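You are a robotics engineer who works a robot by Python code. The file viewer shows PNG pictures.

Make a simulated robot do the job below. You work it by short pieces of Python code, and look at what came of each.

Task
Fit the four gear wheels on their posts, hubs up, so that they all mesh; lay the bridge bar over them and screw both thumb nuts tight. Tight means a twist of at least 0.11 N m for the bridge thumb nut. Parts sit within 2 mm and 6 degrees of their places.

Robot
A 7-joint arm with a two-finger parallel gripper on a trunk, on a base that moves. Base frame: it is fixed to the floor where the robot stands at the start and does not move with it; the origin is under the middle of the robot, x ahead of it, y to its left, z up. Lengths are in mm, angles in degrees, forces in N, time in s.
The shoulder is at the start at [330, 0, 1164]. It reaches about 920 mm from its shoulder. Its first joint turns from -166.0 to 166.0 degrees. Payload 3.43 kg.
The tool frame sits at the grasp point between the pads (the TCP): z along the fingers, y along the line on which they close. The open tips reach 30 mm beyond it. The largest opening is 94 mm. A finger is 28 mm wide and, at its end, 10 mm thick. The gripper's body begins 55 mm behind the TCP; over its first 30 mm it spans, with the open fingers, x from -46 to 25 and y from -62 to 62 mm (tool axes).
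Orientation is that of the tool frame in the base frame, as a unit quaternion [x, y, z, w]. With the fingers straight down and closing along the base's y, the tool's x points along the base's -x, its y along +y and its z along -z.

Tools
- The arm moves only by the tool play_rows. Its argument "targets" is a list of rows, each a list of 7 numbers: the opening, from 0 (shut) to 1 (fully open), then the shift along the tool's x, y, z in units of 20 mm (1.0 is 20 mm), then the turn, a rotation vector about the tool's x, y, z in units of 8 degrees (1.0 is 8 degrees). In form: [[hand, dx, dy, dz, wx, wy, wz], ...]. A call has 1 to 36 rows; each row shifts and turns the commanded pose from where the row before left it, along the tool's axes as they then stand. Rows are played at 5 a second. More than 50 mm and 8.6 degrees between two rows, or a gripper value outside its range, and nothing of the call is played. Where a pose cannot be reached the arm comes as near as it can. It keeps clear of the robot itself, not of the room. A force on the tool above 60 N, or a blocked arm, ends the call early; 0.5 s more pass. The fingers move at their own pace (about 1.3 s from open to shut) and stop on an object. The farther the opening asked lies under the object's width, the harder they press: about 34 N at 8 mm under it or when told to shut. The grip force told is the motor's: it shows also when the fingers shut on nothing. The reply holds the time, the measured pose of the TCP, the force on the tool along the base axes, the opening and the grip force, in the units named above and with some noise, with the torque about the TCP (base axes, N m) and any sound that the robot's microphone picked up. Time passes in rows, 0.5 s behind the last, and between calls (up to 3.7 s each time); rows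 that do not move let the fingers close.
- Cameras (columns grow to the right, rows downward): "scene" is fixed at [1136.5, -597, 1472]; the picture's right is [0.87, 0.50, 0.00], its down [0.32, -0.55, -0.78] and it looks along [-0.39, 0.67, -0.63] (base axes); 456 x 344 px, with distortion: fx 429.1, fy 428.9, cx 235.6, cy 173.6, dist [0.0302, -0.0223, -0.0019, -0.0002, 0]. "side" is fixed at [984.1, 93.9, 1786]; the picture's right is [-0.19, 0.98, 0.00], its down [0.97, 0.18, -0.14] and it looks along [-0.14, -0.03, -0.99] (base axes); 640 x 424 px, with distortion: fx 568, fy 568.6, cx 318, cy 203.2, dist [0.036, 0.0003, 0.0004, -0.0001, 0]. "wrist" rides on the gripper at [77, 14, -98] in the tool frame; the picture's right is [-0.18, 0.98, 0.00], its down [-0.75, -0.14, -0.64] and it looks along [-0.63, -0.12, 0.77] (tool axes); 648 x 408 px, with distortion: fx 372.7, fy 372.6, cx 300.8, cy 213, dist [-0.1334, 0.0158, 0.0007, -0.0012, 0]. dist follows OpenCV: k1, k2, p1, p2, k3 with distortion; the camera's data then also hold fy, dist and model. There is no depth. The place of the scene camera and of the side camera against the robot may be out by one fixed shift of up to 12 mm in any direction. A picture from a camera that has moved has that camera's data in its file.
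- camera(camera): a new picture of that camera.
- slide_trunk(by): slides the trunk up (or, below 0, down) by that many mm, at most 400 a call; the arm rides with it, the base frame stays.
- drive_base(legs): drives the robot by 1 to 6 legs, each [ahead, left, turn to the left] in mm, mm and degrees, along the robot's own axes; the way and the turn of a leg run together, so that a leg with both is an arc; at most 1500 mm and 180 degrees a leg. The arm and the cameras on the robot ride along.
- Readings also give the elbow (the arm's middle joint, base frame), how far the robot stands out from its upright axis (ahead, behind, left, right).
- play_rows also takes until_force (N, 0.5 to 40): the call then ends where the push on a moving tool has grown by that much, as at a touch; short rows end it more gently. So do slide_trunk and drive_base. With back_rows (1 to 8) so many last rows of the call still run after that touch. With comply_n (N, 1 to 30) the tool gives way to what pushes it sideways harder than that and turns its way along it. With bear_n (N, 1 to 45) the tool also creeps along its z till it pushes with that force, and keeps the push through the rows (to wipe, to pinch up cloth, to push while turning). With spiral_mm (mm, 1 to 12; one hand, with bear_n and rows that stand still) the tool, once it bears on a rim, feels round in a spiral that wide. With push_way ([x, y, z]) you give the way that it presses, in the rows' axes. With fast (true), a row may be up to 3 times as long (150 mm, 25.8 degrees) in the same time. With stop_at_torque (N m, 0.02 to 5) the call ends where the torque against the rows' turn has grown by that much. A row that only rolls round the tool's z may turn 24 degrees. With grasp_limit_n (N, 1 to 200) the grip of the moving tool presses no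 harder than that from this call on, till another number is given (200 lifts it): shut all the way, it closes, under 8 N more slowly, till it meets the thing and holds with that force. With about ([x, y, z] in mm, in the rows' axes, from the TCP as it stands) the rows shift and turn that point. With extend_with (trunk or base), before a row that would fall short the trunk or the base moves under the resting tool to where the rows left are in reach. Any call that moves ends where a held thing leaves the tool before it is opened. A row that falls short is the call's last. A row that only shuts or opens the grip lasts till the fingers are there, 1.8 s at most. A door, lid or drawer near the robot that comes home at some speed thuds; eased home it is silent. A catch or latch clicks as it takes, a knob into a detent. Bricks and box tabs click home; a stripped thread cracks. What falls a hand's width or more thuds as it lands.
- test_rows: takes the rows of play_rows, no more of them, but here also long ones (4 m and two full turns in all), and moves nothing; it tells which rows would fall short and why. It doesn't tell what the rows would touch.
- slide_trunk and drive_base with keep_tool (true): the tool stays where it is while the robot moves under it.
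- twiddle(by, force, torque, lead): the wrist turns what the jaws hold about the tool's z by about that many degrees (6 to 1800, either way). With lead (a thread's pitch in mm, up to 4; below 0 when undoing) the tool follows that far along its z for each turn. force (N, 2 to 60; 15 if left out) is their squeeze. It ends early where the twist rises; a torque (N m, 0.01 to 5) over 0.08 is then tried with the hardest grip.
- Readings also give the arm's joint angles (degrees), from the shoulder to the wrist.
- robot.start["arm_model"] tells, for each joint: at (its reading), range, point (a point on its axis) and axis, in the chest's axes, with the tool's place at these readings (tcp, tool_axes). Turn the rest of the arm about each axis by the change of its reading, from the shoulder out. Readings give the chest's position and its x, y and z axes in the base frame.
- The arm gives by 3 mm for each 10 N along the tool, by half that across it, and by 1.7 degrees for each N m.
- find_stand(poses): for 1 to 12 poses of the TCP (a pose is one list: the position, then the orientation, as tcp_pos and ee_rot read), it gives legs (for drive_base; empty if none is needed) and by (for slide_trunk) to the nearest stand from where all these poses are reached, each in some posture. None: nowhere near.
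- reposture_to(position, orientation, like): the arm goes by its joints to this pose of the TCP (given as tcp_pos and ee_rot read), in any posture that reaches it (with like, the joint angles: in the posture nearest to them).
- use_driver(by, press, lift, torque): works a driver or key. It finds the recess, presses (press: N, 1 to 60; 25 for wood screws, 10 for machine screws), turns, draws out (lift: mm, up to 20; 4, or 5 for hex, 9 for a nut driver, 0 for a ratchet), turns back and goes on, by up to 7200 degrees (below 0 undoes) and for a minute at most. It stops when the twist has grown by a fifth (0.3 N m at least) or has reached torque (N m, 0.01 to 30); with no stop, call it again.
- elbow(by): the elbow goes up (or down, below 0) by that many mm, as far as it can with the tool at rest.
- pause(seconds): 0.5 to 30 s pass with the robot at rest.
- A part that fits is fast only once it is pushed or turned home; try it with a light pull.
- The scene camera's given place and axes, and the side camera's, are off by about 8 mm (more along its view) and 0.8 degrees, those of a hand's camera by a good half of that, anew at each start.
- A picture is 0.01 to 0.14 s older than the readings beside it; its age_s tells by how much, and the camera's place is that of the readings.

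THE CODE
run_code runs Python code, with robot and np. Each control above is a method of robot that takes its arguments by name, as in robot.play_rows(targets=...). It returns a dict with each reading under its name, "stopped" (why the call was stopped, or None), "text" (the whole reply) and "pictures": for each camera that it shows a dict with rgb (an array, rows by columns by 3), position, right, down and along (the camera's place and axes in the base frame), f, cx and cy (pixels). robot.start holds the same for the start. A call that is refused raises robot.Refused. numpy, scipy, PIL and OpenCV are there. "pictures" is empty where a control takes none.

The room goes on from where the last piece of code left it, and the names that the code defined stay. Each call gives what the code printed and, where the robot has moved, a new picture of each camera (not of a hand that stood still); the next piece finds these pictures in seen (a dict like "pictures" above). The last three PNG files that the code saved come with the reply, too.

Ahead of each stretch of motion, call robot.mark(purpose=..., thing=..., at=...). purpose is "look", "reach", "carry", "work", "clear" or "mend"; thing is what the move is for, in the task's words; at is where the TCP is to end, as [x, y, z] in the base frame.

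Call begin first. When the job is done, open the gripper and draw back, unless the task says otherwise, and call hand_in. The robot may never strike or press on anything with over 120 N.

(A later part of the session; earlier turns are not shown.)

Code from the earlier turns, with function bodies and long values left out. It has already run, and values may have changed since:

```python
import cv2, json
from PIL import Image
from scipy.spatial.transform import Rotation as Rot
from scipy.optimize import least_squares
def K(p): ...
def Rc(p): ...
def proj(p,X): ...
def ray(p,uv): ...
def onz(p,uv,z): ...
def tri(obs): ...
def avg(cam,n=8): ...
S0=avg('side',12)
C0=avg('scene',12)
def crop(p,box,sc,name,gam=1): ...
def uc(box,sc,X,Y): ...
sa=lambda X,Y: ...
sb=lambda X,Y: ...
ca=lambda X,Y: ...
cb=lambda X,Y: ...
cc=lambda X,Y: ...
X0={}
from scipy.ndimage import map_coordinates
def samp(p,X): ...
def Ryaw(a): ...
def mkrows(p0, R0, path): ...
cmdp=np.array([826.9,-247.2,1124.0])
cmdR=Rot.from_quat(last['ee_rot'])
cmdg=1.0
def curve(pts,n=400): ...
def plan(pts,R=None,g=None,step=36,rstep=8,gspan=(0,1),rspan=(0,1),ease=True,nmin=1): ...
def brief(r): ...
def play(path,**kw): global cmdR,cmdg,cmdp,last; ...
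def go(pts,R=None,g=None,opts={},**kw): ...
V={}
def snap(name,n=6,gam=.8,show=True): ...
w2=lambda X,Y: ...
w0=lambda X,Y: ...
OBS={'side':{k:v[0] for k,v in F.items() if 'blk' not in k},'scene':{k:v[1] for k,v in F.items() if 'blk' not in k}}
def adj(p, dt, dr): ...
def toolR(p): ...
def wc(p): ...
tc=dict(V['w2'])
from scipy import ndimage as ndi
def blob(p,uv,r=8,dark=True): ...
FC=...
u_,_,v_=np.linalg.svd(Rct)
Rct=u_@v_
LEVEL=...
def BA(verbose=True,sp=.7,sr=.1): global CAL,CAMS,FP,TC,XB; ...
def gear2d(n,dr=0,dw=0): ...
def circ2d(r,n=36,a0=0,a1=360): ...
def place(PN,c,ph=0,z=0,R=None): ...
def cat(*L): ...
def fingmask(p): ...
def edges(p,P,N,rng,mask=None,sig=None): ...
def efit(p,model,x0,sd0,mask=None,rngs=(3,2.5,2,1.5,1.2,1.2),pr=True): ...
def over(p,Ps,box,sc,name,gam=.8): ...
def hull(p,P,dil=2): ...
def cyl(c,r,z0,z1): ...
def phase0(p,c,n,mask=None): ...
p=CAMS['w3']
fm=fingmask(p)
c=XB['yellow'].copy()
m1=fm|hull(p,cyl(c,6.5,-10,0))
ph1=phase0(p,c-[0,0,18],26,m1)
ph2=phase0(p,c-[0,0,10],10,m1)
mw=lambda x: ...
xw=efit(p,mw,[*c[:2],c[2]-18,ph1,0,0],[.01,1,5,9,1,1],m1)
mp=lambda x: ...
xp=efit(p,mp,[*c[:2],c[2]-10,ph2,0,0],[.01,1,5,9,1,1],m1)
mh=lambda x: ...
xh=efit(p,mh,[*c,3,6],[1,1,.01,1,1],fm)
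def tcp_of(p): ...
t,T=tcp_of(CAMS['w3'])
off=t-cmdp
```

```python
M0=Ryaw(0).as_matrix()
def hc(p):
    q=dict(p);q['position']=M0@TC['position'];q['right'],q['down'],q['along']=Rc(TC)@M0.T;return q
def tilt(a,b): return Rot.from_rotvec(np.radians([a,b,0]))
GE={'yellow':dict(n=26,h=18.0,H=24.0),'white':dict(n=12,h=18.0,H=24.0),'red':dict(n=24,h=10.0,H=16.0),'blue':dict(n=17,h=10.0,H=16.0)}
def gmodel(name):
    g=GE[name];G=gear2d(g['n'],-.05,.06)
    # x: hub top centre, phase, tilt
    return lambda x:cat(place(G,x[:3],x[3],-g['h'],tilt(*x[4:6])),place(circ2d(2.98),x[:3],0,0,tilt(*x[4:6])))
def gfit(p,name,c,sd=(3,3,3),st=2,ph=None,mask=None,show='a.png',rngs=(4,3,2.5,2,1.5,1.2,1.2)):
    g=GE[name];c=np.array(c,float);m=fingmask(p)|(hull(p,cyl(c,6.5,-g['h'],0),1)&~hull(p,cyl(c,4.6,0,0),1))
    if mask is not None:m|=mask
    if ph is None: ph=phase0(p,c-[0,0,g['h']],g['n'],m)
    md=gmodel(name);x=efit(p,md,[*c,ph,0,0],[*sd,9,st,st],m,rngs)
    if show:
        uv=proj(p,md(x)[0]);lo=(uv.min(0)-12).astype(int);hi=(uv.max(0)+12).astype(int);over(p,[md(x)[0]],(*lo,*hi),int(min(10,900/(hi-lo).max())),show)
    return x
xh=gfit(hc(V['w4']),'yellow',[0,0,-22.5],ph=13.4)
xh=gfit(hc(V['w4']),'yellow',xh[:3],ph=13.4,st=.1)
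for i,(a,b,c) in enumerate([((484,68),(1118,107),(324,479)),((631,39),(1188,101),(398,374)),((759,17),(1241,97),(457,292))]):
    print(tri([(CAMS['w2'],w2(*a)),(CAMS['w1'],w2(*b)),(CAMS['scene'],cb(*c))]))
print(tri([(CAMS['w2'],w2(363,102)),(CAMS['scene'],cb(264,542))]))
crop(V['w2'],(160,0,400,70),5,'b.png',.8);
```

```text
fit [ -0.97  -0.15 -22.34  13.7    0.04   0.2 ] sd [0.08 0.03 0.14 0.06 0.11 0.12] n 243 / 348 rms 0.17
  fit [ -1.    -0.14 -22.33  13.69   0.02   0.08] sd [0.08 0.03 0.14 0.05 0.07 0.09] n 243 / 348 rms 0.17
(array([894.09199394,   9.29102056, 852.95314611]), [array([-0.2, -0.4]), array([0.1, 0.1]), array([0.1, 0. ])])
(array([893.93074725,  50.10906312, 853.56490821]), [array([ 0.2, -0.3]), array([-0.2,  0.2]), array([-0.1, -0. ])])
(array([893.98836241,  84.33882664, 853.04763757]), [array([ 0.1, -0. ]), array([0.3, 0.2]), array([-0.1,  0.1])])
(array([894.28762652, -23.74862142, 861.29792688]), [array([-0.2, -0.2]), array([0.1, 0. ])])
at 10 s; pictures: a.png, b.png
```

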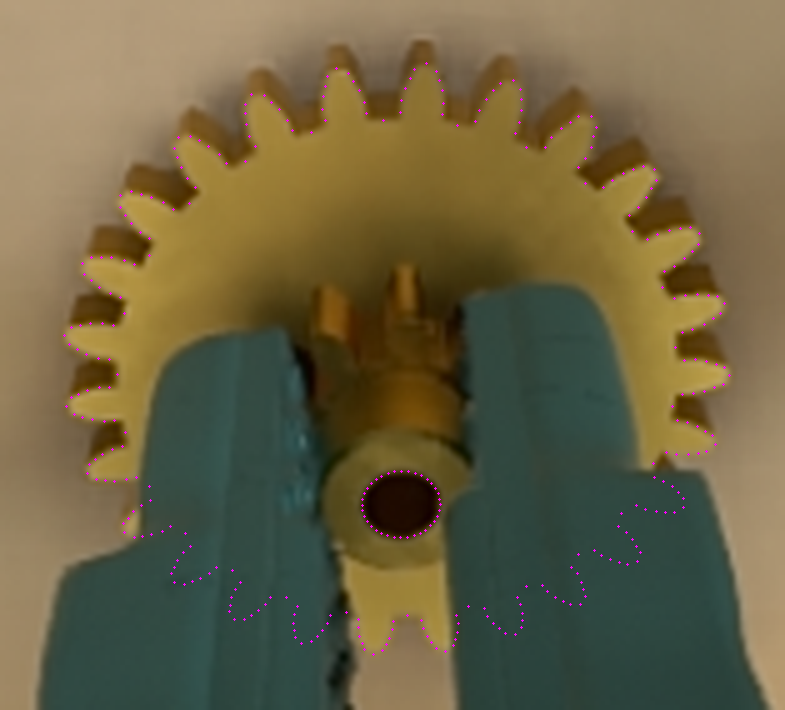

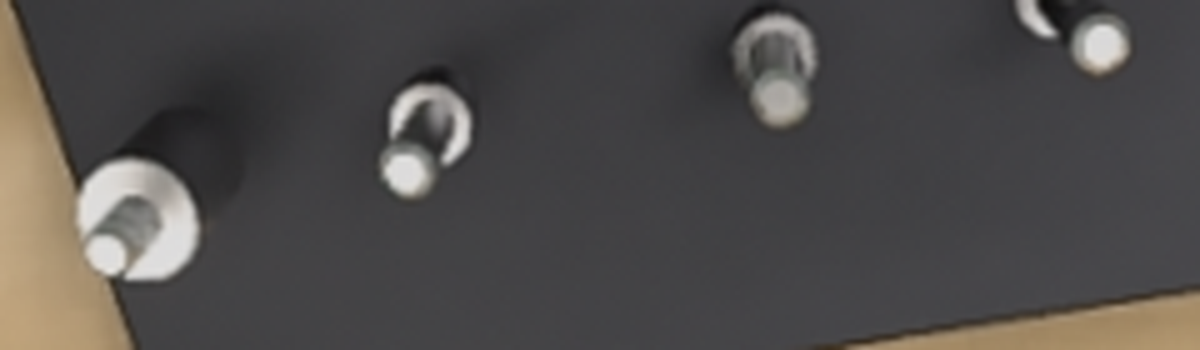

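```python
off=np.array([1.1,-.2,1.1])
robot.mark(purpose='carry',thing='yellow gear wheel',at=[895,84.5,870])
tg=np.array([894.0,84.4,853.2+24+6])-xh[:3]-off
r=go([[1002,101,915],[925,88,914],tg],step=26)
snap('w5');
```

```text
stopped: None | tcp [895.2, 84.9, 907.0] cmd [893.9  84.7 904.4] rot [0.0, 1.0, -0.001, 0.002] F [0.4, -0.2, -1.9] T [0.0, -0.02, 0.02] gap 12.2 33.6 t 12.3
    joint angles: [-74.3, 76.4, 89.4, 120.6, -78.4, -97.2, -45.5]
    joints allow a turn about the tool's z of: [80.0, -130.0]
    trunk travel left (down, up): [-359.0, 251.0]
w5 cam [ 816.3  100.6 1004.2] cam-cmd [ 77.6  15.9 -99.8] cam-tcp [ 78.9  15.7 -97.2]
at 12 s; pictures: scene, wrist, side, w.png
```

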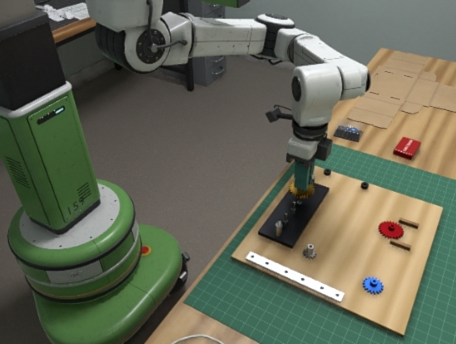

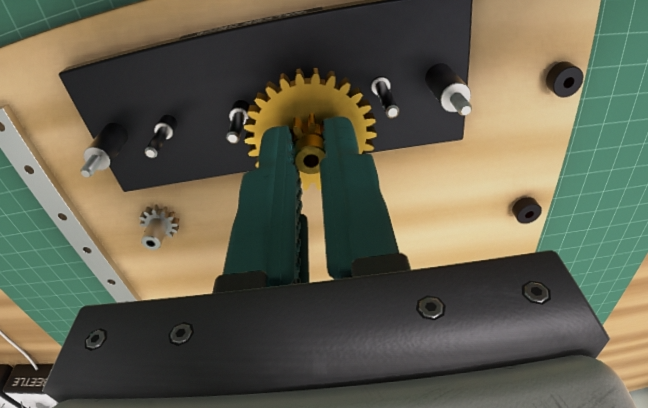

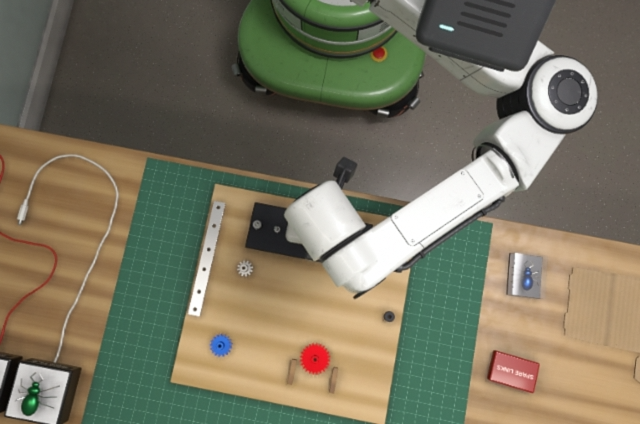

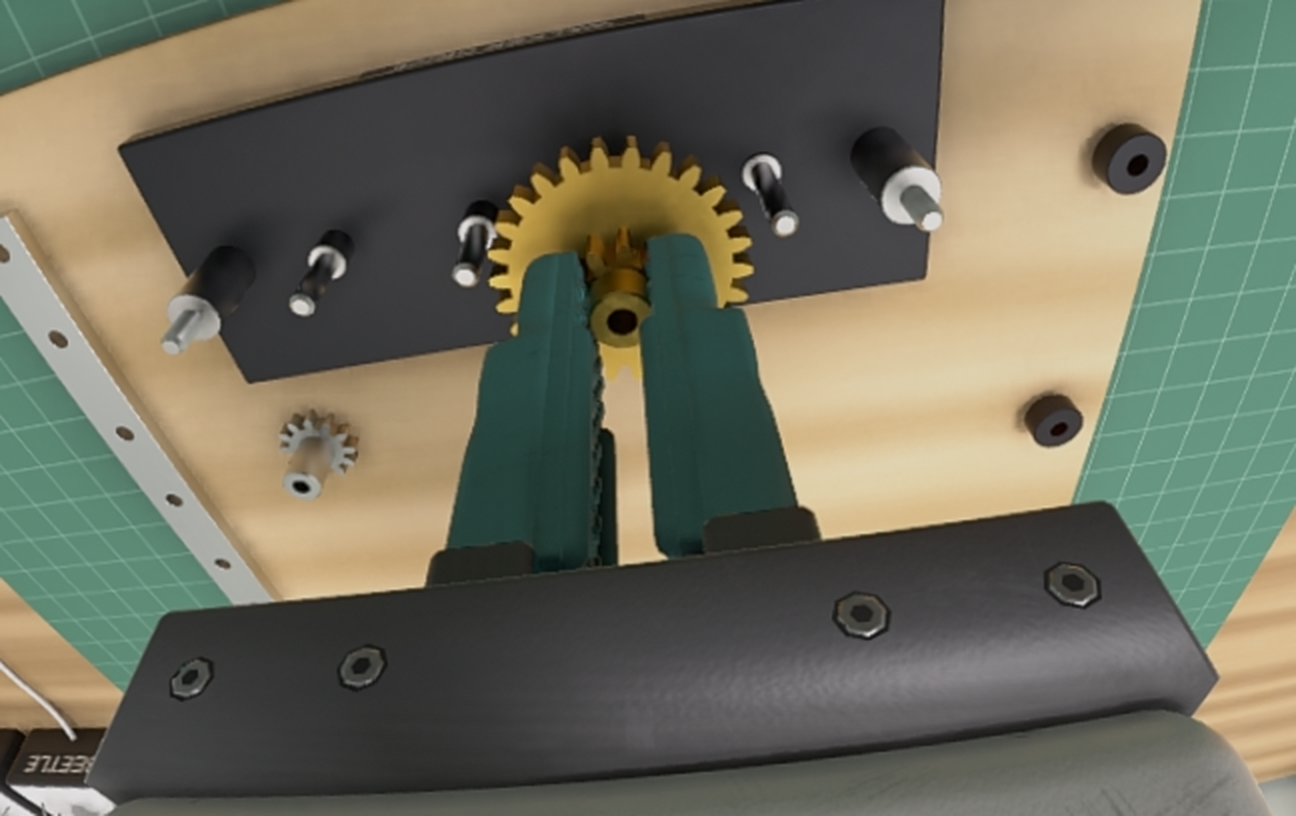

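```python
def bright(p,uv,r=7,fr=.75):
    a=p['f32'].mean(2);sc=6
    xs=uv[0]+np.arange(-r*sc,r*sc+1)/sc;ys=uv[1]+np.arange(-r*sc,r*sc+1)/sc
    XX,YY=np.meshgrid(xs,ys);g=map_coordinates(a,[YY,XX],order=1,mode='nearest')
    c=np.median(g[r*sc-6:r*sc+7,r*sc-6:r*sc+7]);l,_=ndi.label(ndi.binary_opening(g>c*fr,iterations=3));m=l==l[r*sc,r*sc]
    return np.array([XX[m].mean(),YY[m].mean()])
def sheet(p,o,name,r=14,sc=8,gam=.8):
    T=[]
    for k,uv in o.items():
        x0,y0=int(round(uv[0]))-r,int(round(uv[1]))-r;im=np.array(crop(p,(x0,y0,x0+2*r,y0+2*r),sc,'t.jpg',gam));u=(np.array(uv)-[x0,y0]+.5)*sc-.5
        cv2.drawMarker(im,(int(round(u[0])),int(round(u[1]))),(255,0,255),cv2.MARKER_CROSS,14,1);cv2.putText(im,k,(3,14),0,.5,(0,255,0),1);T.append(im)
    while len(T)%6:T.append(T[0]*0)
    Image.fromarray(np.vstack([np.hstack(T[i:i+6]) for i in range(0,len(T),6)])).save(name)
w=V['w5'];o={}
for k,(uv,rr) in dict(white=((301,486),7),nut1=((1138,166),9),nut2=((1058,429),7),h1=((58,338),7),h2=((124,433),6),h3=((174,499),6),h4=((222,563),6)).items(): o[k]=blob(w,w2(*uv),rr)
for k,uv in dict(p1=(301,305),p2=(465,275),p4=(785,225),sA=(172,346),sB=(931,221)).items(): o[k]=bright(w,w2(*uv),fr=.85)
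for k,uv in dict(plate00=(119,149),plate10=(249,383),plate11=(926,278),pilA=(193,319),pilB=(912,197)).items(): o[k]=w2(*uv)
OBS['w5']=o;sheet(w,o,'a.png')
for k,uv in dict(p1=(484,68),p2=(631,39),p3=(759,17),sA=(363,102)).items(): OBS['w2'][k]=bright(V['w2'],w2(*uv),fr=.85)
for k in ['h0','h1','h2','h3','h4','nut2']: OBS['w2'][k]=blob(V['w2'],OBS['w2'][k],7)
sheet(V['w2'],OBS['w2'],'b.png')
for k,y,z in(('p1',9.2,853),('p2',50.1,853),('p3',84.3,853),('p4',122.6,853),('sA',-23.7,861),('sB',152.5,861)):X0[k]=np.array([894,y,z])
```

```text
at 12 s; pictures: a.png, b.png
```

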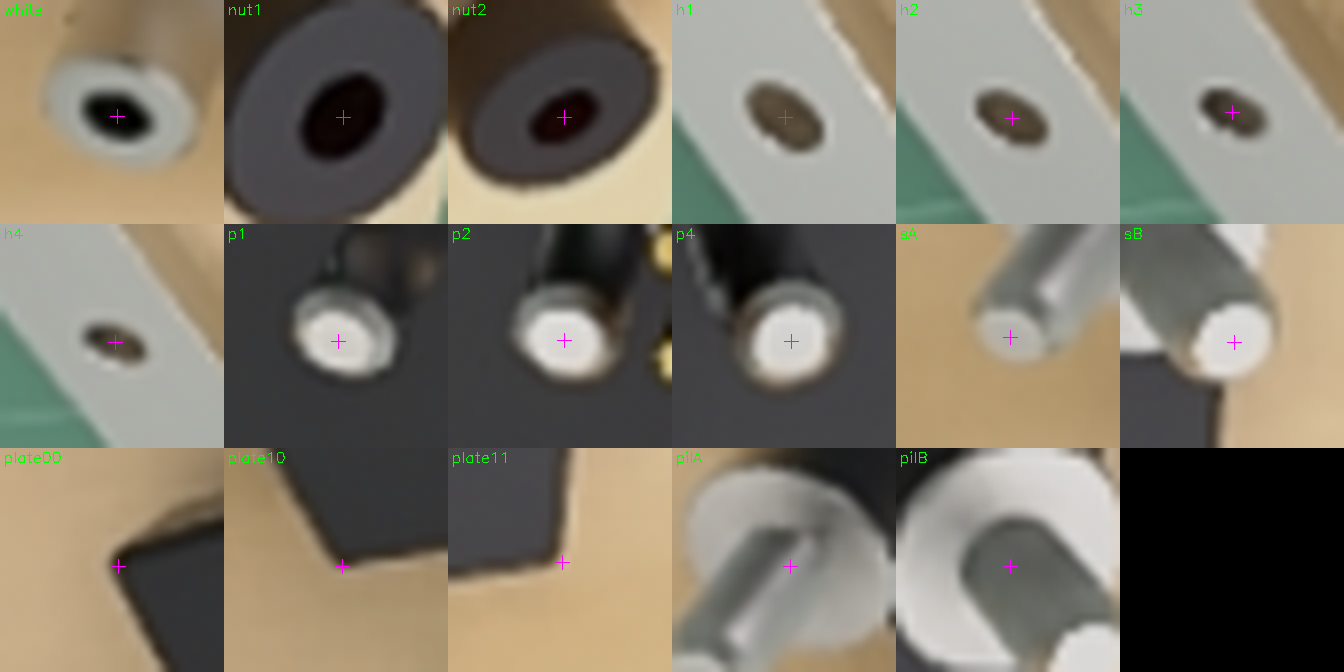

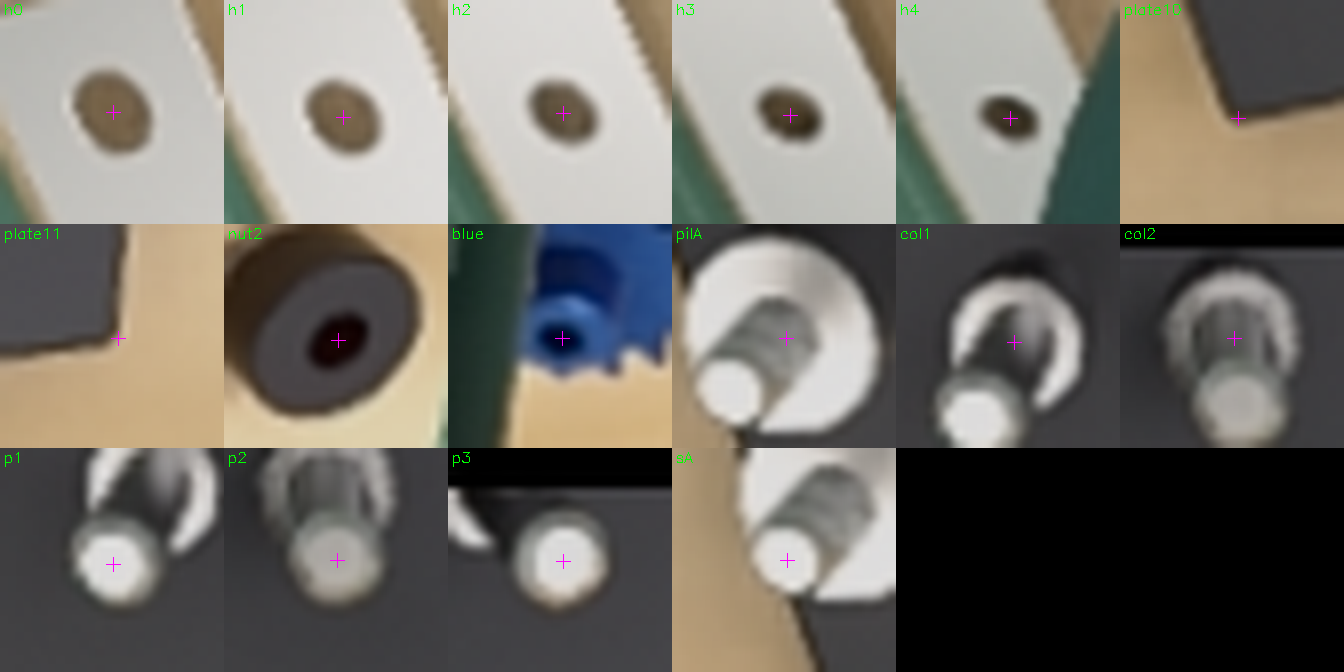

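```python
OBS['w2']['blue']+=[-.9,0];OBS['w2']['plate10']+=[-.6,.9];OBS['w2']['plate11']+=[0,.7];OBS['w2']['pilA']+=[-.5,-.4]
OBS['w5']['plate00']+=[-1.2,-.8];OBS['w5']['plate10']+=[-.5,.3];OBS['w5']['plate11']+=[-.1,.7];OBS['w5']['pilA']+=[0,-.9];OBS['w5'].pop('pilB');OBS['w5']['sA']+=[0,-.2]
for k,uv in dict(p1=(324,479),p2=(398,374),p3=(457,292),p4=(518,207),sA=(264,542)).items():OBS['scene'][k]=cb(*uv)
LEVEL+= [['p1','p2','p3','p4'],['sA','sB'],['plate00','plate01','plate10','plate11']]
import inspect
def extra(X):
    o=[]
    T=['sA','p1','p2','p3','p4','sB'];B=['pilA','col1','col2','col3','col4','pilB']
    for a,b in zip(T,B):o+=list((X[a]-X[b])[:2]/.03)
    d=(X['sB']-X['sA'])[:2];d=d/np.linalg.norm(d)
    for a in T[1:5]:e=(X[a]-X['sA'])[:2];o.append((e[0]*d[1]-e[1]*d[0])/.03)
    for i in range(5):o.append((np.linalg.norm((X[T[i]]-X[T[i+1]])[:2])-np.linalg.norm((X['h%d'%i]-X['h%d'%(i+1)])[:2]))/.03)
    return np.array(o)
def BA(verbose=True,sp=.8,sr=.1):
    global XB,CAL,CAMS,FP,TC
    names=sorted({k for o in OBS.values() for k in o});wn=[k for k in OBS if k not in('side','scene')]
    def cams(x):
        c={'side':adj(S0,x[0:3],x[3:6]),'scene':adj(C0,x[6:9],x[9:12])}
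        for i,k in enumerate(wn):
            T=toolR(V[k]);e=x[18+6*i:24+6*i];c[k]=adj(V[k],T@x[12:15]+e[:3],T@x[15:18]+e[3:])
        return c
    n1=18+6*len(wn);n0=n1+3
    def res(x):
        c=cams(x);X=dict(zip(names,x[n0:].reshape(-1,3)));o=[]
        t=adj(tc,x[12:15],x[15:18]);f=x[n1:n0]
        o.append(((proj(t,[[a*(13.5+f[0]),b*(g/2+f[1]),29.7+f[2]] for g,a,b,_ in FC])-np.array([u for *_,u in FC]))/.5).ravel())
        for k,ob in OBS.items():
            sg=np.array([(.25 if k in('side','scene') else .4 if k in('w0','w1') else .15)*(2.5 if n[:3] in('pla','boa','col','pil') else 1) for n in ob])
            o.append(((proj(c[k],[X[n] for n in ob])-np.array(list(ob.values())))/sg[:,None]).ravel())
        for L in LEVEL:
            z=np.array([X[n][2] for n in L]);o.append((z-z.mean())/.05)
        o.append(extra(X))
        o.append(x[:n0]/np.r_[[9]*3,[.6]*3,[9]*3,[.6]*3,[3]*3,[.35]*3,([sp]*3+[sr]*3)*len(wn),1,.5,.5])
        return np.concatenate(o)
    x0=np.r_[np.zeros(n0),np.concatenate([XB.get(n,X0.get(n)) for n in names])]
    so=least_squares(res,x0);so=least_squares(res,so.x,loss='soft_l1',f_scale=1.5);x=so.x;sd=np.sqrt(np.diag(np.linalg.inv(so.jac.T@so.jac)))
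    XB=dict(zip(names,x[n0:].reshape(-1,3)));CAL=x[12:18];CAMS=cams(x);FP=x[n1:n0];TC=adj(tc,CAL[:3],CAL[3:])
    if verbose:
        print('fing',FP.round(2))
        for i,k in enumerate(['side','scene','wristcal']+wn): print(k,x[6*i:6*i+6].round(2),sd[6*i:6*i+6].round(2))
        print({k:float(np.sqrt(np.mean((proj(CAMS[k],[XB[n] for n in ob])-np.array(list(ob.values())))**2)).round(2)) for k,ob in OBS.items()})
        for i,n in enumerate(names): print(n,XB[n].round(2),end='; ')
        print()
BA()
xh=gfit(hc(V['w5']),'yellow',xh[:3],ph=13.6,st=1)
t,T=tcp_of(CAMS['w5']);D=T*Ryaw(0).inv();print('tcp',t,t-cmdp,np.degrees(D.as_rotvec()))
print('bottom',t+D.apply(xh[:3]+tilt(*xh[4:6]).apply([0,0,-24])),'post',XB['p3'])
```

```text
fing [-0.02  0.67  0.05]
side [-9.22  0.04  4.58  0.1   0.16  0.26] [5.81 4.98 2.23 0.29 0.34 0.12]
scene [-1.93 -0.69  8.33  0.    0.43  0.35] [2.67 1.91 2.69 0.14 0.17 0.13]
wristcal [ 0.18 -4.17 -0.47  0.04 -0.48 -0.34] [0.46 0.25 0.82 0.08 0.09 0.1 ]
w0 [-0.41  0.05 -0.05  0.05  0.04  0.01] [0.77 0.71 0.72 0.08 0.08 0.07]
w1 [ 0.44  0.17  0.35  0.01 -0.06 -0.03] [0.7  0.67 0.76 0.08 0.09 0.08]
w2 [-0.11  0.13 -0.71 -0.06 -0.1   0.05] [0.52 0.47 0.53 0.06 0.08 0.06]
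w3 [-0.68  0.02  0.8   0.05  0.07 -0.05] [0.62 0.56 0.58 0.07 0.09 0.06]
w5 [ 0.94 -0.38 -0.46 -0.02  0.02  0.01] [0.53 0.49 0.55 0.06 0.07 0.06]
{'side': 0.09, 'scene': 0.2, 'w0': 0.12, 'w1': 0.63, 'w2': 0.15, 'w3': 0.05, 'w5': 0.06}
blue [1100.77  -45.43  826.05]; board00 [ 834.89 -114.83  809.27]; board01 [834.25 244.76 809.27]; board10 [1174.6  -114.44  809.27]; col1 [893.9    9.17 831.64]; col2 [893.82  50.42 831.64]; col3 [893.74  84.72 824.56]; col4 [893.66 123.   824.56]; h0 [874.85 -99.48 816.  ]; h1 [907.48 -99.69 816.  ]; h2 [948.72 -99.88 816.01]; h3 [ 983.02 -100.07  816.  ]; h4 [1021.3  -100.22  816.  ]; h5 [1051.14 -100.41  816.  ]; nut1 [905.93 226.57 821.02]; nut2 [1000.56  222.52  821.02]; p1 [893.91   9.18 854.17]; p2 [893.82  50.42 854.17]; p3 [893.74  84.72 854.17]; p4 [893.66 123.   854.16]; pilA [893.97 -23.46 848.28]; pilB [893.6  152.85 848.28]; plate00 [854.49 -38.59 821.87]; plate01 [854.37 167.49 821.87]; plate10 [933.47 -38.55 821.88]; plate11 [933.04 168.51 821.88]; red [1092.05  113.38  826.05]; sA [893.97 -23.46 861.82]; sB [893.6  152.85 861.82]; white [968.48 -32.36 834.2 ]; yellow [1003.12  100.8   834.2 ]; 
  fit [ -1.12  -0.13 -22.08  13.68  -0.03   0.22] sd [0.08 0.03 0.14 0.06 0.11 0.12] n 238 / 348 rms 0.17
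tcp [894.51271008  86.30433748 905.93696938] [0.61741746 1.56026661 1.50525186] [ 0.01109917 -0.15190292  0.04823698]
bottom [893.42392516  86.17037077 859.8587482 ] post [893.74192274  84.72449494 854.16550052]
at 12 s; pictures: a.png
```

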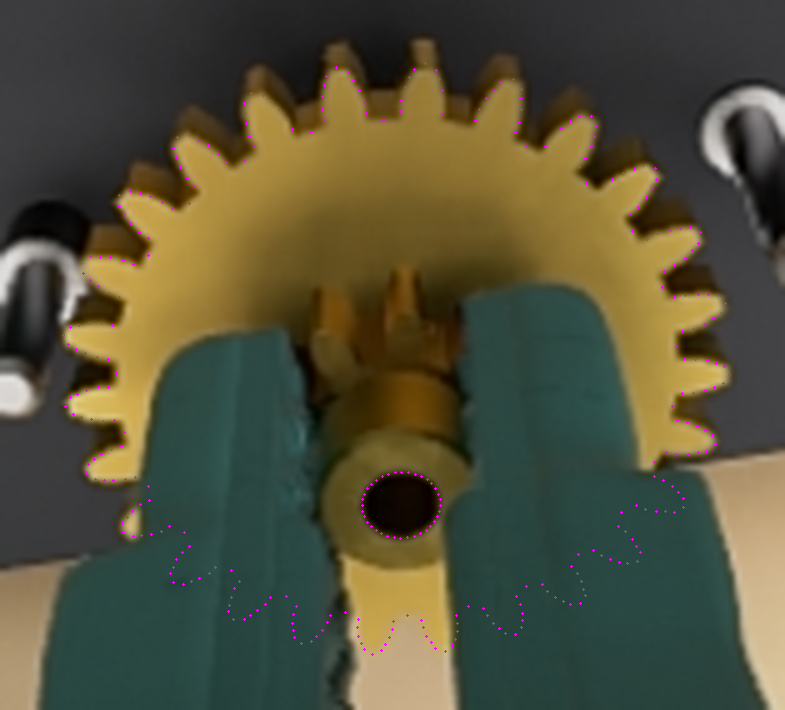

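```python
def camat(w,t,T):
    q=dict(w);M=T.as_matrix();q['position']=t+M@TC['position'];q['right'],q['down'],q['along']=Rc(TC)@M.T;return q
def locate(name,feats,off0=None,show='b.png'):
    global off
    w=V[name];t0=w['cmdp']+(off if off0 is None else off0);T0=Rot.from_matrix(toolR(w));x=np.zeros(6)
    cam=lambda x:camat(w,t0+x[:3],Rot.from_rotvec(np.radians(x[3:]))*T0)
    for it in range(2):
        p=cam(x);o={}
        for k in feats:
            uv=proj(p,XB[k])[0];d=np.linalg.norm(XB[k]-p['position'])
            if not(5<uv[0]<642 and 5<uv[1]<300):continue
            o[k]=bright(w,uv,fr=.85) if k[0] in 'ps' else blob(w,uv,int(round(4.8*373/d)))
        f=lambda x:np.r_[((proj(cam(x),[XB[k] for k in o])-np.array(list(o.values())))/.15).ravel(),x/[2,2,2,.12,.12,.12]]
        so=least_squares(f,x,loss='soft_l1');so=least_squares(f,so.x,loss='cauchy',f_scale=2);x=so.x
    p=cam(x);CAMS[name]=p;t,T=tcp_of(p);off=t-w['cmdp']
    print(name,'tcp',t.round(2),'off',off.round(2),'rot',np.degrees((T*w['cmdR'].inv()).as_rotvec()).round(2),'res',dict(zip(o,np.linalg.norm(so.fun[:-6].reshape(-1,2)*.15,axis=1).round(2).tolist())))
    if show: sheet(w,o,show)
    return t,T*Ryaw(0).inv()
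def bottom(t,D,x,H): return t+D.apply(x[:3]+tilt(*x[4:6]).apply([0,0,-H]))
r=go([cmdp+[.3,-1.45,-4.2]],nmin=3)
snap('w6',show=False)
t,D=locate('w6',['p1','p2','p4','sB','white','nut1','nut2','h1','h2','h3','h4'])
print(bottom(t,D,xh,24)-XB['p3'])
```

```text
stopped: None | tcp [894.9, 82.7, 903.1] cmd [894.2  83.3 900.2] rot [0.0, 1.0, -0.001, 0.002] F [0.1, -1.0, -0.8] T [0.0, -0.02, 0.0] gap 12.2 33.8 t 13.2
    joint angles: [-73.9, 76.0, 89.8, 120.5, -77.9, -97.0, -45.7]
    joints allow a turn about the tool's z of: [80.0, -130.0]
    trunk travel left (down, up): [-359.0, 251.0]
w6 cam [ 818.9   97.8 1000.8] cam-cmd [  75.3   14.5 -100.6] cam-tcp [ 76.   15.1 -97.7]
w6 tcp [895.16  83.51 901.69] off [0.96 0.22 1.46] rot [-0.02 -0.14 -0.02] res {'p1': 0.1, 'p2': 0.14, 'p4': 0.1, 'sB': 0.08, 'white': 0.09, 'nut1': 0.05, 'nut2': 0.06, 'h1': 0.12, 'h2': 0.11, 'h3': 0.13, 'h4': 0.08}
[ 0.31676196 -1.36715399  1.44891369]
at 13 s; pictures: scene, wrist, side, b.png
```

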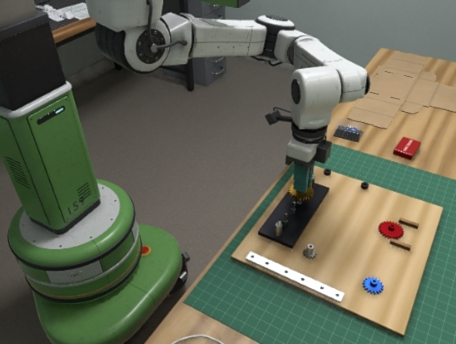

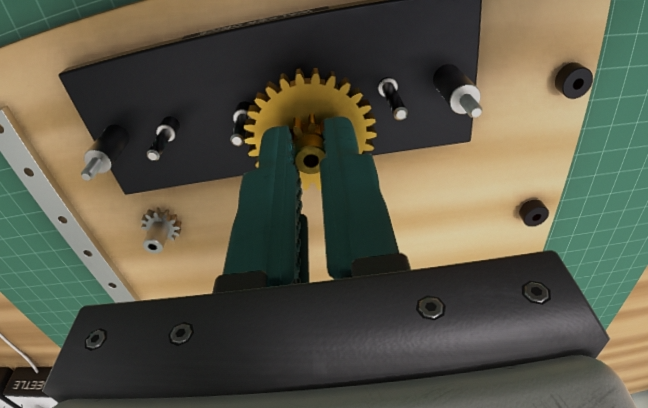

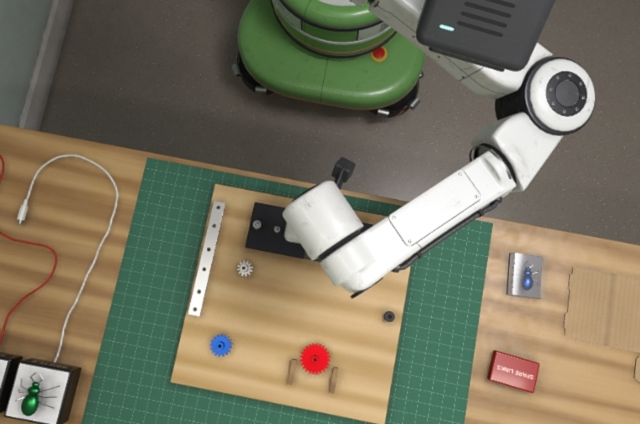

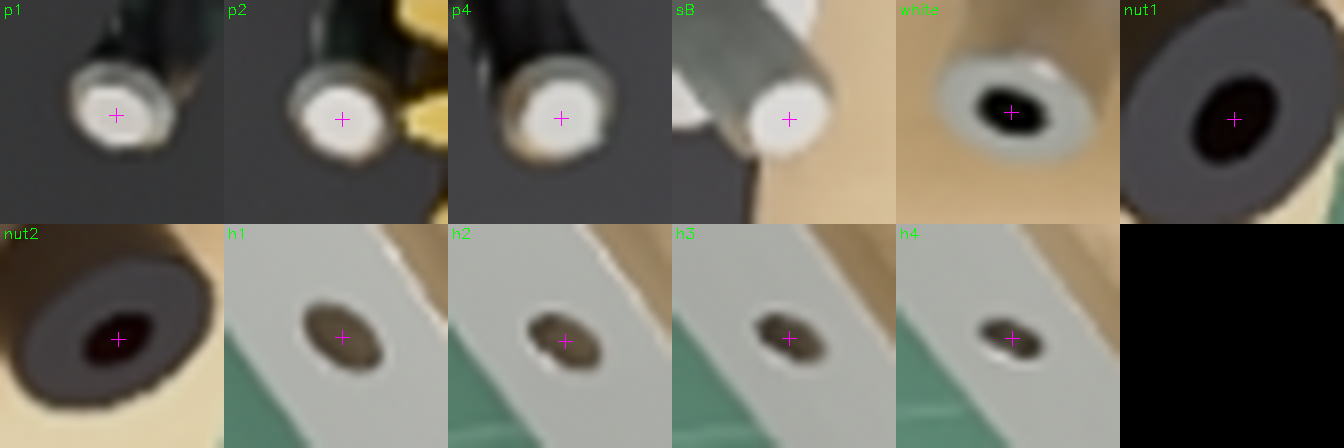

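```python
def hold(n,g=None): return [(cmdp.copy(),cmdR,cmdg if g is None else g)]*n
def go(pts,R=None,g=None,opts={},h=0,**kw):
    P=plan(pts,R,g,**kw);return play(P+[P[-1]]*h,**opts)
r=go([cmdp+[-.3,1.3,-.8]],nmin=2,h=1)
snap('w7',show=False)
t,D=locate('w7',['p1','p2','p4','sB','white','nut1','nut2','h1','h2','h3','h4'],show=None)
print(bottom(t,D,xh,24)-XB['p3'])
```

```text
stopped: None | tcp [895.4, 83.9, 900.8] cmd [893.9  84.6 899.4] rot [0.0, 1.0, -0.001, 0.002] F [0.4, -0.2, -1.6] T [0.01, 0.01, -0.02] gap 12.2 34.7 t 13.9
    joint angles: [-74.2, 75.9, 90.0, 120.5, -77.7, -96.9, -45.4]
    joints allow a turn about the tool's z of: [80.0, -130.0]
    trunk travel left (down, up): [-359.0, 251.0]
w7 cam [817.4  98.8 999.1] cam-cmd [ 76.5  14.2 -99.7] cam-tcp [ 78.   14.9 -98.3]
w7 tcp [894.75  85.13 900.66] off [0.86 0.53 1.23] rot [-0.02 -0.14 -0.01] res {'p1': 0.11, 'p2': 0.06, 'p4': 0.13, 'sB': 0.11, 'white': 0.09, 'nut1': 0.04, 'nut2': 0.04, 'h1': 0.03, 'h2': 0.06, 'h3': 0.04, 'h4': 0.06}
[-0.08760548  0.24554198  0.41873068]
at 14 s; pictures: scene, wrist, side
```

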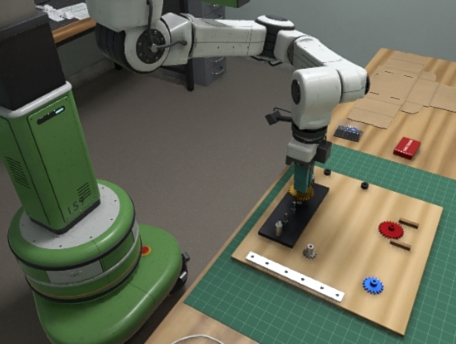

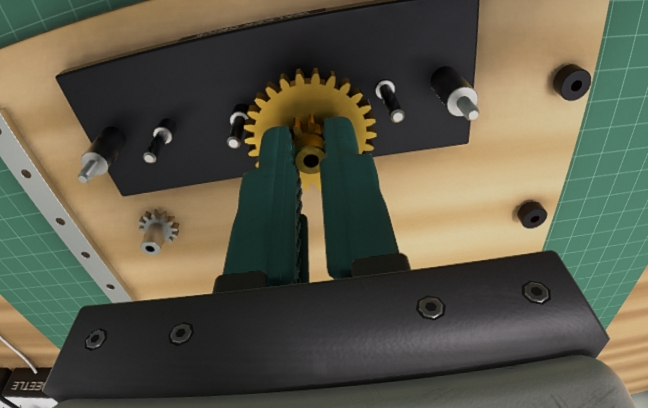

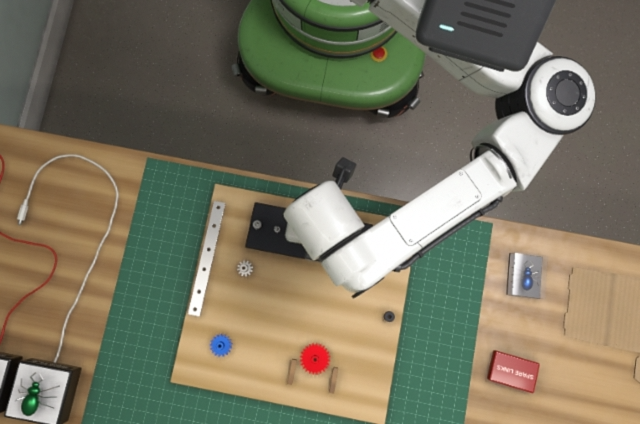

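```python
def down(dzs,dxy=(0,0),**kw):
    P=[];p=cmdp+[*dxy,0]
    for d in dzs: p=p-[0,0,d];P.append((p,cmdR,cmdg))
    return play(P,**kw)
r=down([1,1.2,1.5,2,3,4,4,4,4,3,2,1],dxy=(0,-.1),until_force=8)
snap('w8')
```

```text
stopped: None | tcp [895.5, 84.0, 871.3] cmd [893.9  84.5 868.7] rot [0.0, 1.0, -0.001, 0.0] F [-4.1, -2.0, 0.4] T [-0.02, 0.1, -0.01] gap 12.2 33.8 t 16.7
    joint angles: [-74.7, 74.3, 93.7, 119.3, -74.6, -94.3, -44.4]
    joints allow a turn about the tool's z of: [90.0, -130.0]
    trunk travel left (down, up): [-359.0, 251.0]
w8 cam [818.4  98.7 970.3] cam-cmd [  75.5   14.2 -101.6] cam-tcp [ 77.1  14.7 -99. ]
at 17 s; pictures: scene, wrist, side, w.png
```

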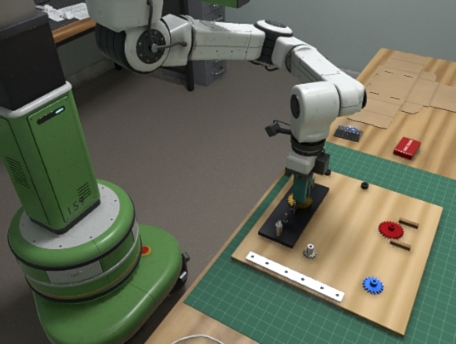

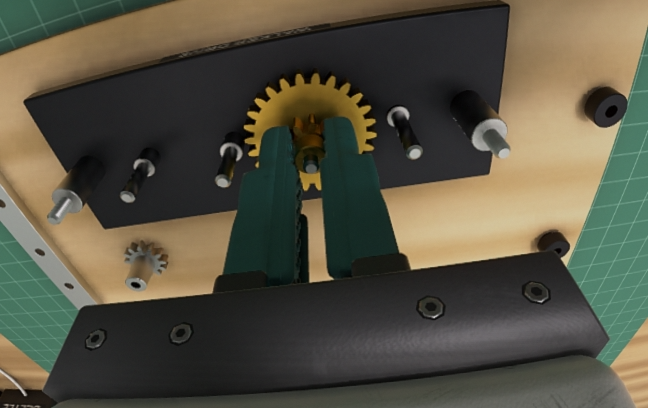

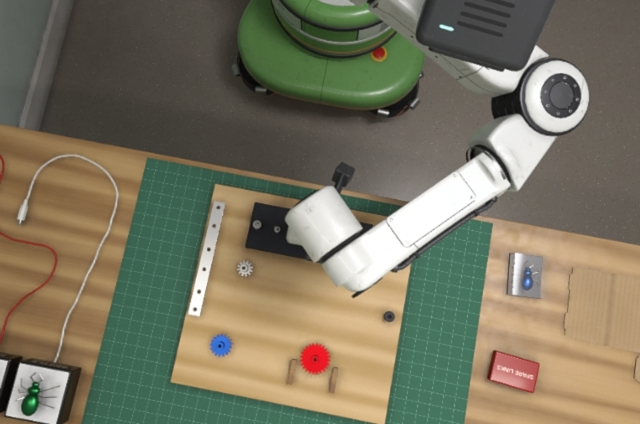

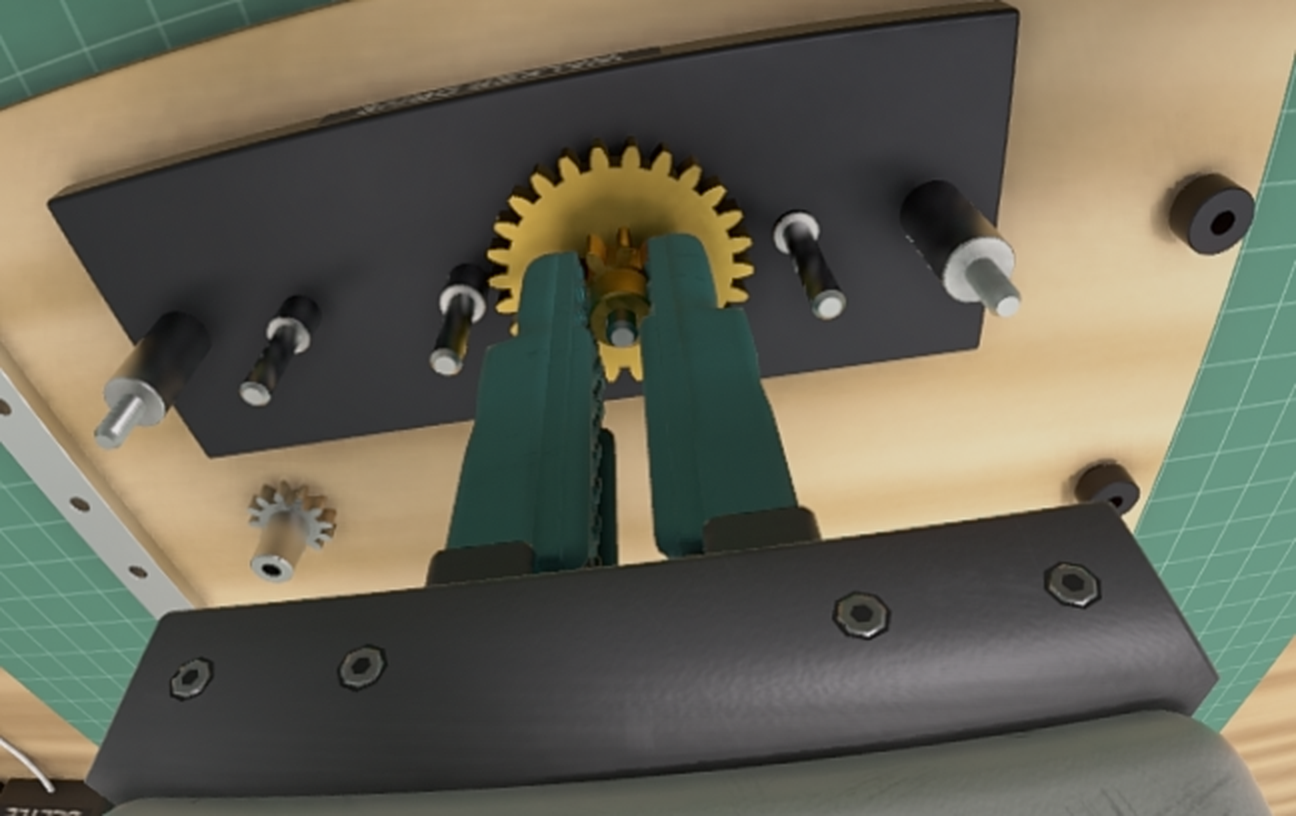

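```python
t,D=locate('w8',['p1','p2','p4','sB','white','nut1','h2','h3'],show=None)
gy=gfit(CAMS['w8'],'yellow',[*XB['p3'][:2],848],ph=13.6,st=2)
gw=gfit(CAMS['w3'],'white',XB['white'],st=.1,sd=(1,1,.2),show='b.png')
```

```text
w8 tcp [894.83  84.99 870.88] off [0.93 0.49 2.15] rot [-0.1   0.03 -0.02] res {'p1': 0.66, 'p2': 0.16, 'p4': 0.14, 'sB': 1.78, 'white': 0.06, 'nut1': 0.04, 'h2': 0.07, 'h3': 0.04}
  fit [893.6   84.79 848.89  13.66  -0.08   0.08] sd [0.08 0.04 0.15 0.06 0.13 0.15] n 220 / 348 rms 0.21
  fit [968.46 -32.32 834.22  20.02   0.02  -0.  ] sd [0.06 0.16 0.18 0.16 0.09 0.09] n 147 / 180 rms 0.23
at 17 s; pictures: a.png, b.png
```

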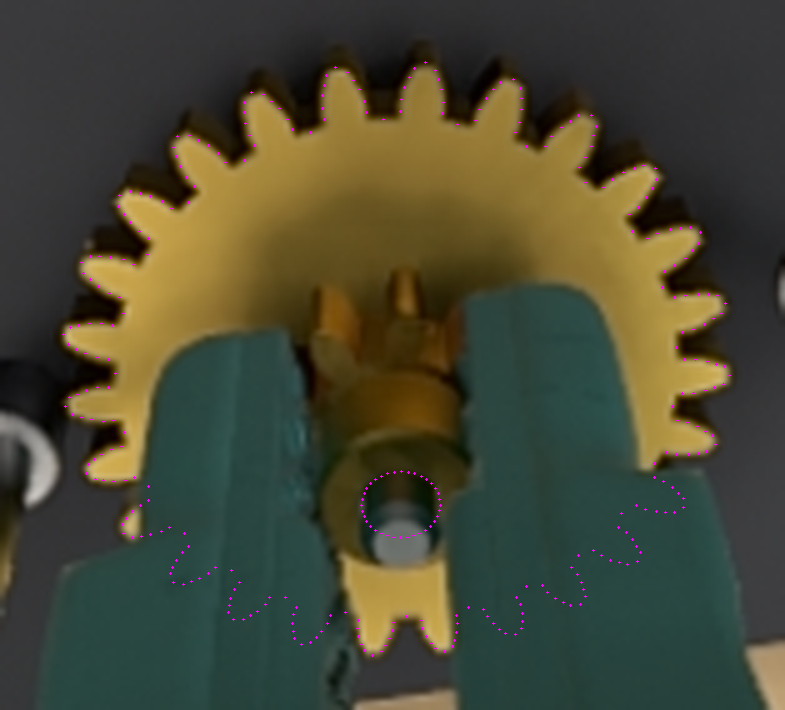

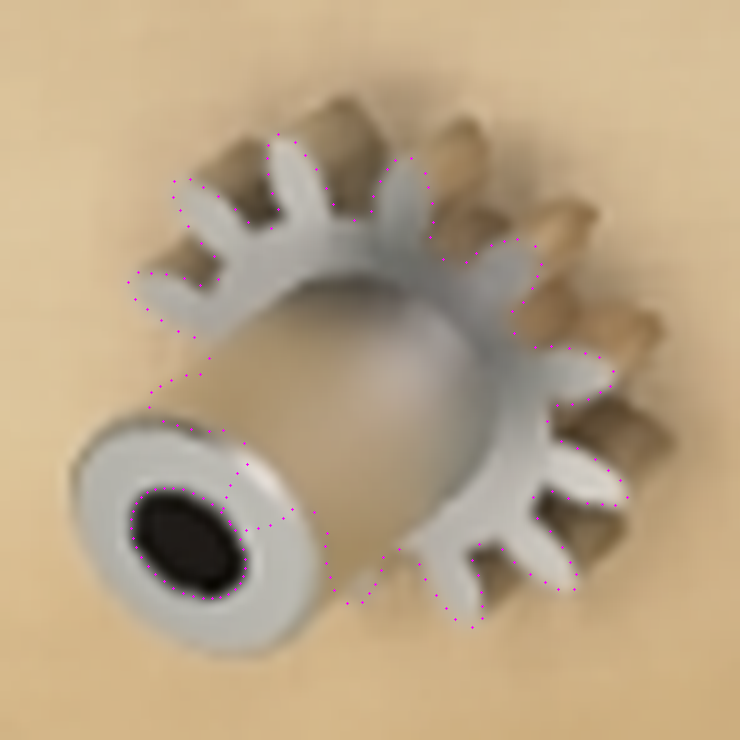

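```python
for X,Y in((1140,712),(1237,718),(1075,520)):
    d=ray(TC,uc((200,30),6,X,Y))[0];print((TC['position']+d*(13.5-TC['position'][0])/d[0]).round(1))
r=down([.5,.5],dxy=(-.3,-.1))
robot.mark(purpose='clear',thing='yellow gear wheel',at=[894,84,900])
r=play(hold(1,.22))
robot.mark(purpose='reach',thing='white gear wheel',at=[968.5,-32.3,855])
off=np.array([1.0,.3,1.4])
r=go([cmdp+[0,0,25],cmdp+[0,0,48],[966,-32,915],np.array([968.5,-32.3,876])-off],Ryaw(-10.8),g=.28,step=30,rspan=(.3,.9),gspan=(.4,.5))
snap('w9')
```

```text
[13.5 26.7  2.9]
[13.5 31.4  1. ]
[13.5 27.  25.5]
  stopped: None | tcp [895.4, 84.0, 871.1] cmd [893.6  84.4 867.7] rot [-0.001, 1.0, -0.001, 0.002] F [-1.5, -1.7, 4.3] T [-0.03, 0.01, 0.03] gap 12.2 33.8 t 17.2
    joint angles: [-74.8, 74.3, 93.8, 119.5, -74.4, -94.3, -44.5]
    joints allow a turn about the tool's z of: [90.0, -130.0]
    trunk travel left (down, up): [-359.0, 251.0]
  stopped: None | tcp [895.6, 84.1, 871.0] cmd [893.6  84.4 867.7] rot [-0.001, 1.0, -0.001, 0.002] F [-0.6, -0.2, 1.4] T [0.02, 0.02, -0.01] gap 21.2 0.0 t 18.4
    mean force: [-0.36, -0.39, 0.09]
    joint angles: [-74.8, 74.3, 93.7, 119.4, -74.4, -94.3, -44.5]
    joints allow a turn about the tool's z of: [90.0, -130.0]
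    trunk travel left (down, up): [-358.0, 252.0]
  stopped: None | tcp [969.0, -33.0, 876.8] cmd [967.5 -32.6 874.6] rot [0.094, 0.996, 0.0, 0.001] F [-0.6, 0.2, -1.0] T [0.01, 0.04, -0.01] gap 26.0 0.0 t 20.8
    joint angles: [-50.7, 75.2, 90.5, 106.9, -75.6, -93.8, -44.9]
    joints allow a turn about the tool's z of: [180.0, -130.0]
    trunk travel left (down, up): [-358.0, 252.0]
w9 cam [896.5  -3.7 975.3] cam-cmd [  75.2   15.1 -100.7] cam-tcp [ 76.7  15.2 -98.5]
at 21 s; pictures: scene, wrist, side, w.png
```

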